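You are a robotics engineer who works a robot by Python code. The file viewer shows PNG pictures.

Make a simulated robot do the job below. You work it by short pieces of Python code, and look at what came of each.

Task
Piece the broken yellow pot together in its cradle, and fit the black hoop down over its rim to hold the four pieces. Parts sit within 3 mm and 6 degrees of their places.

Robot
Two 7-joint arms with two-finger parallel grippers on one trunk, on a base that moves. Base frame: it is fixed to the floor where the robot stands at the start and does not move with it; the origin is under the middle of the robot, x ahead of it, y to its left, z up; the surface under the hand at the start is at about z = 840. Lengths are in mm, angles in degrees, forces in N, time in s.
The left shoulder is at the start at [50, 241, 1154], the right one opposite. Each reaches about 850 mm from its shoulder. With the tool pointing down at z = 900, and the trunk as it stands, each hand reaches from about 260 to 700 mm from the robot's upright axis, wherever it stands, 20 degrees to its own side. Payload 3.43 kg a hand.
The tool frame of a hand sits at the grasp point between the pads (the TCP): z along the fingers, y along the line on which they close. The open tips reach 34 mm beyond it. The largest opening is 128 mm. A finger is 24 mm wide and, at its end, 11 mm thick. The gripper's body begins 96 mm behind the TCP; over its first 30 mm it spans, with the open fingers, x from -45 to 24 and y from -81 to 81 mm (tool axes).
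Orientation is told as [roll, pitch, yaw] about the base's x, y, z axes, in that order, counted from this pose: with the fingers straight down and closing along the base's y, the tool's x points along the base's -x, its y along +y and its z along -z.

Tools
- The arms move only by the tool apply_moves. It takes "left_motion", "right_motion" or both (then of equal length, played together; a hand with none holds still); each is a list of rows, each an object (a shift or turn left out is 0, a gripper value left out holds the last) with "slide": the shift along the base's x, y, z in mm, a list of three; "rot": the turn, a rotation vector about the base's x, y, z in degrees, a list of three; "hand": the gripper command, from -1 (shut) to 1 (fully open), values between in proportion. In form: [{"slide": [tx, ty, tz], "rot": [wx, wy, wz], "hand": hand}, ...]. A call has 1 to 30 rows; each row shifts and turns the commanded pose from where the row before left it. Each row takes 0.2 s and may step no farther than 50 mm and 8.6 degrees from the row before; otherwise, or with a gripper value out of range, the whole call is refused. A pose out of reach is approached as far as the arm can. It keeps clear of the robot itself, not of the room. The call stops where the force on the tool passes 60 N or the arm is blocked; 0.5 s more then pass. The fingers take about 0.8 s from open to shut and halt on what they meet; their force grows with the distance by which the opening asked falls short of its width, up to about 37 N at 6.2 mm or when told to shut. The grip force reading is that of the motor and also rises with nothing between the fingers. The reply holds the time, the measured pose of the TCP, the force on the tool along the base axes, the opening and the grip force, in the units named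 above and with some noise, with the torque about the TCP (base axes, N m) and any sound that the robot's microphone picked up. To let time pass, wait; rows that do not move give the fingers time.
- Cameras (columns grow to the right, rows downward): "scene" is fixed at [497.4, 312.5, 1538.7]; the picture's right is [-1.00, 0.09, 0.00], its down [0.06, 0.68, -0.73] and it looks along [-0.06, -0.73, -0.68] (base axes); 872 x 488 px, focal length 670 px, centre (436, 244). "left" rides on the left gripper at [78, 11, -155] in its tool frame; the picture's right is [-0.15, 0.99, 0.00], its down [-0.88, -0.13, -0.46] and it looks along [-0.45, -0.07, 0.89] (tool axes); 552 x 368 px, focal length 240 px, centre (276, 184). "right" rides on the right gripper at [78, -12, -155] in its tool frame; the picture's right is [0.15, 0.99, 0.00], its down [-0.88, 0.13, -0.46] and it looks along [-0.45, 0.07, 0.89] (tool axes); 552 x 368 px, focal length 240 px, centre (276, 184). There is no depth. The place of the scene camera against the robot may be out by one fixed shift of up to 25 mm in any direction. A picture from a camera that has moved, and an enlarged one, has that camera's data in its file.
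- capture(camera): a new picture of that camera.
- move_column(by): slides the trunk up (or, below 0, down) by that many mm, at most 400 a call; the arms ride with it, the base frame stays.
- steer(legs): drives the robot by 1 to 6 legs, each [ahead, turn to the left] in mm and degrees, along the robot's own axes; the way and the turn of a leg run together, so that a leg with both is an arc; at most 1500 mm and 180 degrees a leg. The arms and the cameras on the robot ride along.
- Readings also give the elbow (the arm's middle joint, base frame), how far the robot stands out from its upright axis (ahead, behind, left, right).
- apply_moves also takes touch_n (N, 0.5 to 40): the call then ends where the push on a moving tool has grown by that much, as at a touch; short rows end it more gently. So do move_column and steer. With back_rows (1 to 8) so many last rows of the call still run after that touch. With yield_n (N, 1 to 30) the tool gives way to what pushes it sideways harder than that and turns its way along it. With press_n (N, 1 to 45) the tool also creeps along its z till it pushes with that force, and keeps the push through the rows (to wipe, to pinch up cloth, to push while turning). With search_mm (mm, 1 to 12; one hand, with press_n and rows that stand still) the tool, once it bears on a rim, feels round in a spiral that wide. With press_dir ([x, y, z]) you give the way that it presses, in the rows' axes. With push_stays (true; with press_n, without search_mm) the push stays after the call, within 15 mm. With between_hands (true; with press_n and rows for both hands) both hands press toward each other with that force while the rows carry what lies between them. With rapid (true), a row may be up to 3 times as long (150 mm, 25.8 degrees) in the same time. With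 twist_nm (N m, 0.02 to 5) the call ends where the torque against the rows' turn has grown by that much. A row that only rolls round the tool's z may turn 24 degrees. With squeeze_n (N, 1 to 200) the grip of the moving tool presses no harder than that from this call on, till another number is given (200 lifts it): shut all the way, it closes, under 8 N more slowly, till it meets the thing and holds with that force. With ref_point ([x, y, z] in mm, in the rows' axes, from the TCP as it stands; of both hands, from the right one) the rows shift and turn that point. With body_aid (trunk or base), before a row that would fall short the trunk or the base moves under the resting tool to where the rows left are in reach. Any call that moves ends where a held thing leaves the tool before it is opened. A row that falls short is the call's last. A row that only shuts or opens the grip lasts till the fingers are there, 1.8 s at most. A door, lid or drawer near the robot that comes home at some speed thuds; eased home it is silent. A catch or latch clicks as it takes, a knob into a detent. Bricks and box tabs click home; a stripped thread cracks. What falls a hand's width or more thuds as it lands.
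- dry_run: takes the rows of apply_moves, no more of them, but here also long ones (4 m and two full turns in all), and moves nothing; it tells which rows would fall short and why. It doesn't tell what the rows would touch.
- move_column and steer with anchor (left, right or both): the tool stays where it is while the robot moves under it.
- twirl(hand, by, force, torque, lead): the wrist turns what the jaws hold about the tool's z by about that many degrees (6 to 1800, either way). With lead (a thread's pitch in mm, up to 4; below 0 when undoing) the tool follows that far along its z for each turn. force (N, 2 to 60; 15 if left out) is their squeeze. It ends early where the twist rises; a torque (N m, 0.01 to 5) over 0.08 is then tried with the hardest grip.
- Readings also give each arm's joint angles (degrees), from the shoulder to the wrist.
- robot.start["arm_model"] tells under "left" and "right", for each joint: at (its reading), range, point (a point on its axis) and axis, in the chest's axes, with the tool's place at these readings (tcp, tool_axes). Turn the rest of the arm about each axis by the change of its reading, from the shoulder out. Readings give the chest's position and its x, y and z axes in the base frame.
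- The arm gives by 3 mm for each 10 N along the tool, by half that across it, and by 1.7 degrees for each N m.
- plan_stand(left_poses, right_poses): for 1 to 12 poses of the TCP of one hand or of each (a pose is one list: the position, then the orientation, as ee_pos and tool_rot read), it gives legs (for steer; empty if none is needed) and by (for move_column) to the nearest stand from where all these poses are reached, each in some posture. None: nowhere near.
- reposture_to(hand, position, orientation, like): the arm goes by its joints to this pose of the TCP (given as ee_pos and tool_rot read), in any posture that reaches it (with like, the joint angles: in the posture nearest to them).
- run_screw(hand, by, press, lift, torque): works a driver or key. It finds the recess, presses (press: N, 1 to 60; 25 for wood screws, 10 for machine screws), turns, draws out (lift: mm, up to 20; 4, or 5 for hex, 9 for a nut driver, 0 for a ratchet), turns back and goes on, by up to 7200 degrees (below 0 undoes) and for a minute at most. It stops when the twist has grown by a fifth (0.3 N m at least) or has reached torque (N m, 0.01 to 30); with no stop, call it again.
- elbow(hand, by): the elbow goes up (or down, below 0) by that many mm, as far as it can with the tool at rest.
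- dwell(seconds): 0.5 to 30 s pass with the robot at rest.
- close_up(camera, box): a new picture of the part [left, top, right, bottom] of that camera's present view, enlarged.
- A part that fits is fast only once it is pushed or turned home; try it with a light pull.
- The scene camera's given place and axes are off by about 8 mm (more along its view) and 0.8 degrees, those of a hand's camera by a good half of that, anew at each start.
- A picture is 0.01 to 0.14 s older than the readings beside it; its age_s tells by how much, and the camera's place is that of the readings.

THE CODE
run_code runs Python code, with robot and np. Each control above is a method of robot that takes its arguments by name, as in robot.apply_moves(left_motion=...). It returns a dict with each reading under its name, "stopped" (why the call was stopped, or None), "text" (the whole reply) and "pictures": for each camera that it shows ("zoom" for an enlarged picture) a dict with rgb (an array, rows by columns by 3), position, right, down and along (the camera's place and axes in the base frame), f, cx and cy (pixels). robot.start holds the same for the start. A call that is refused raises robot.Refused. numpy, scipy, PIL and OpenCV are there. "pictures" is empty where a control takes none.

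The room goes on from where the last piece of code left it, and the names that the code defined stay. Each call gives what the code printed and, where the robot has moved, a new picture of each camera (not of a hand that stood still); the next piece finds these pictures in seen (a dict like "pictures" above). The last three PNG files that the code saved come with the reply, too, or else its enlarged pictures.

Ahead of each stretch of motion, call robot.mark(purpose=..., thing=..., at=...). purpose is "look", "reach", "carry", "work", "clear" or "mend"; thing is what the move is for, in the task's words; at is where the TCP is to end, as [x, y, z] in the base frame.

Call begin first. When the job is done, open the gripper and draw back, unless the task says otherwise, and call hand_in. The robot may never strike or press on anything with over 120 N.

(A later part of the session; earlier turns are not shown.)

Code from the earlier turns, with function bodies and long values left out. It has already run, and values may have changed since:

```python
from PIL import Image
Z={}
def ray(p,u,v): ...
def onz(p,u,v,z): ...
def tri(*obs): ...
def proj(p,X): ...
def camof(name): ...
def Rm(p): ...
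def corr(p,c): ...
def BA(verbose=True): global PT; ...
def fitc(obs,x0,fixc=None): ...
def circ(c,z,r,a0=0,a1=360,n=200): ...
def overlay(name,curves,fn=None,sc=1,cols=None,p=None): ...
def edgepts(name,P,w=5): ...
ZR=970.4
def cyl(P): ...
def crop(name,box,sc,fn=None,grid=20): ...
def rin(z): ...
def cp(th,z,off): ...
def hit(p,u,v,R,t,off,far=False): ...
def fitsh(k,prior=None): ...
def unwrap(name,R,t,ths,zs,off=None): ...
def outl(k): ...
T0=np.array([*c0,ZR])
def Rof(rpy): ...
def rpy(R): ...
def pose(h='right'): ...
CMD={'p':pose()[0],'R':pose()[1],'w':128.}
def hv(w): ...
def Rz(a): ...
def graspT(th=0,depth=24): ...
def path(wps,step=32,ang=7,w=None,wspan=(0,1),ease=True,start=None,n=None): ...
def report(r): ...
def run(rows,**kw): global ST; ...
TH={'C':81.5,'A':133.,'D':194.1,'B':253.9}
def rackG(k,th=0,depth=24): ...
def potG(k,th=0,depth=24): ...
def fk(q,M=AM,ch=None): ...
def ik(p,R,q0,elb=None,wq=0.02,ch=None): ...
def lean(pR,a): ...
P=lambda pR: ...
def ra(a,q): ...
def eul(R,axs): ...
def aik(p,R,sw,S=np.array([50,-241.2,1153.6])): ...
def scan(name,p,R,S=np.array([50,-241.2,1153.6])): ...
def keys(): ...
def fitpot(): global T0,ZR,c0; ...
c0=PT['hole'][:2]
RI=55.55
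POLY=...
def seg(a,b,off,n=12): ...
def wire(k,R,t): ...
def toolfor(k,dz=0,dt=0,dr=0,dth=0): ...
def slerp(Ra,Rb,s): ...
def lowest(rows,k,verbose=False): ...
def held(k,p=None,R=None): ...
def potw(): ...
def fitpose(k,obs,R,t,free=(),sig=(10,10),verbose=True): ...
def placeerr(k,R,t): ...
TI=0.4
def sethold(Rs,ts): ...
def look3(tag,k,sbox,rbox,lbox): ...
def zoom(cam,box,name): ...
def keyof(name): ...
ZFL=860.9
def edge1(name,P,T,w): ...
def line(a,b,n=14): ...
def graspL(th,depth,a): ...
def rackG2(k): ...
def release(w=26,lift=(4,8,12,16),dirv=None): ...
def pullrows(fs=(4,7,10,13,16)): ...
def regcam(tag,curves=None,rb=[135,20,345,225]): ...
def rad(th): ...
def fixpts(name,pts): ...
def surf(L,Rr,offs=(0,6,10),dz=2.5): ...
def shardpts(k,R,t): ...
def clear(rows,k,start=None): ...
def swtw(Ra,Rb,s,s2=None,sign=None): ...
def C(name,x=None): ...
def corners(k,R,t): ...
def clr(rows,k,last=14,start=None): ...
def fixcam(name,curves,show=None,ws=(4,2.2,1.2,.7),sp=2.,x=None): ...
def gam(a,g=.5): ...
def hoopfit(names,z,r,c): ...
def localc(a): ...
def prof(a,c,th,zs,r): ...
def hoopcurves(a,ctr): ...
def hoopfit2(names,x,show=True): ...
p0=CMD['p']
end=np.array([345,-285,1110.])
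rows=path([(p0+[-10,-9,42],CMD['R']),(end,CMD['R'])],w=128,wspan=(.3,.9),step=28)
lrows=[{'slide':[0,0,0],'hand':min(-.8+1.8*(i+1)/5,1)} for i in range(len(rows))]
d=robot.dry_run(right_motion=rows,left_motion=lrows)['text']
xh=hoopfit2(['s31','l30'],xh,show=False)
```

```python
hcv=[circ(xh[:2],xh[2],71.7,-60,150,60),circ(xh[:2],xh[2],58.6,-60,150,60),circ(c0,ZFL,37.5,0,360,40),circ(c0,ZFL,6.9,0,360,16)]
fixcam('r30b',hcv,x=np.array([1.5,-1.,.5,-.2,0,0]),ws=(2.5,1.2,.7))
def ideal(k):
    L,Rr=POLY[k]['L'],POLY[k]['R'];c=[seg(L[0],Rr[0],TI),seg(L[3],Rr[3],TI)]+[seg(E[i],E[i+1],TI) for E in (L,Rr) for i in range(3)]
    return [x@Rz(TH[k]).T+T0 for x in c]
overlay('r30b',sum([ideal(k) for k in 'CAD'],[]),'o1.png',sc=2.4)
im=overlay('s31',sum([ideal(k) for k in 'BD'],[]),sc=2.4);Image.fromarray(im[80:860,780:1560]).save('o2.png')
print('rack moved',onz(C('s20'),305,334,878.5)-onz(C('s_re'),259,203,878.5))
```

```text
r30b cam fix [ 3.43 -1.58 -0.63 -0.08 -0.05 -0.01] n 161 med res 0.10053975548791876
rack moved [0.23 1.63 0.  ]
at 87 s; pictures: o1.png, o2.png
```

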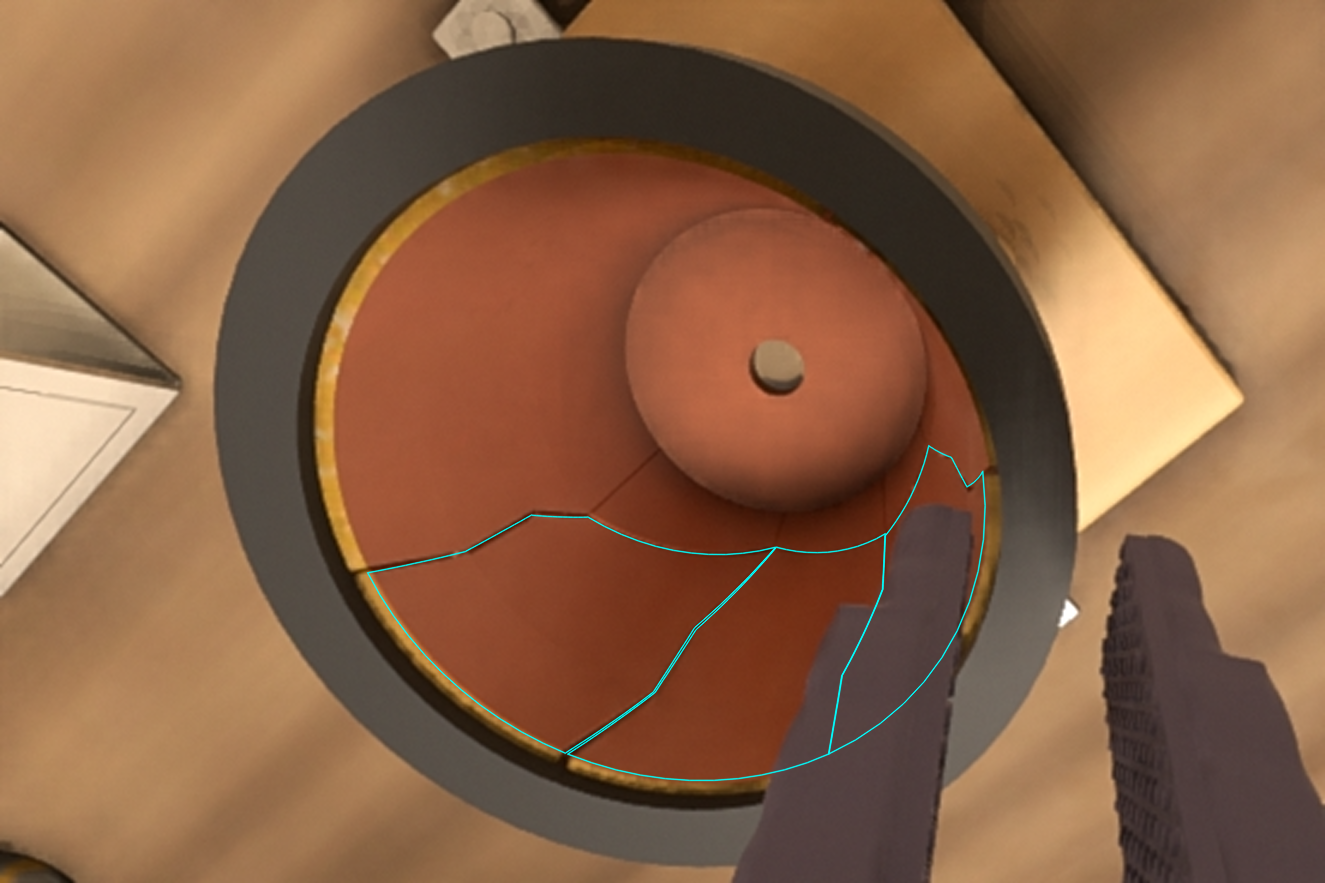

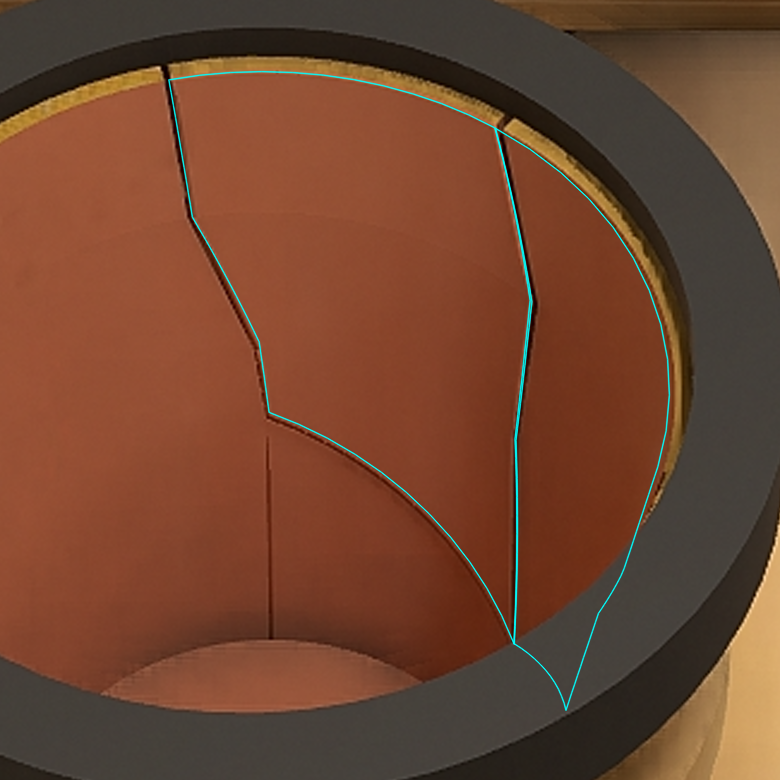

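Request:
hand_in()

```text
Handed in.
```

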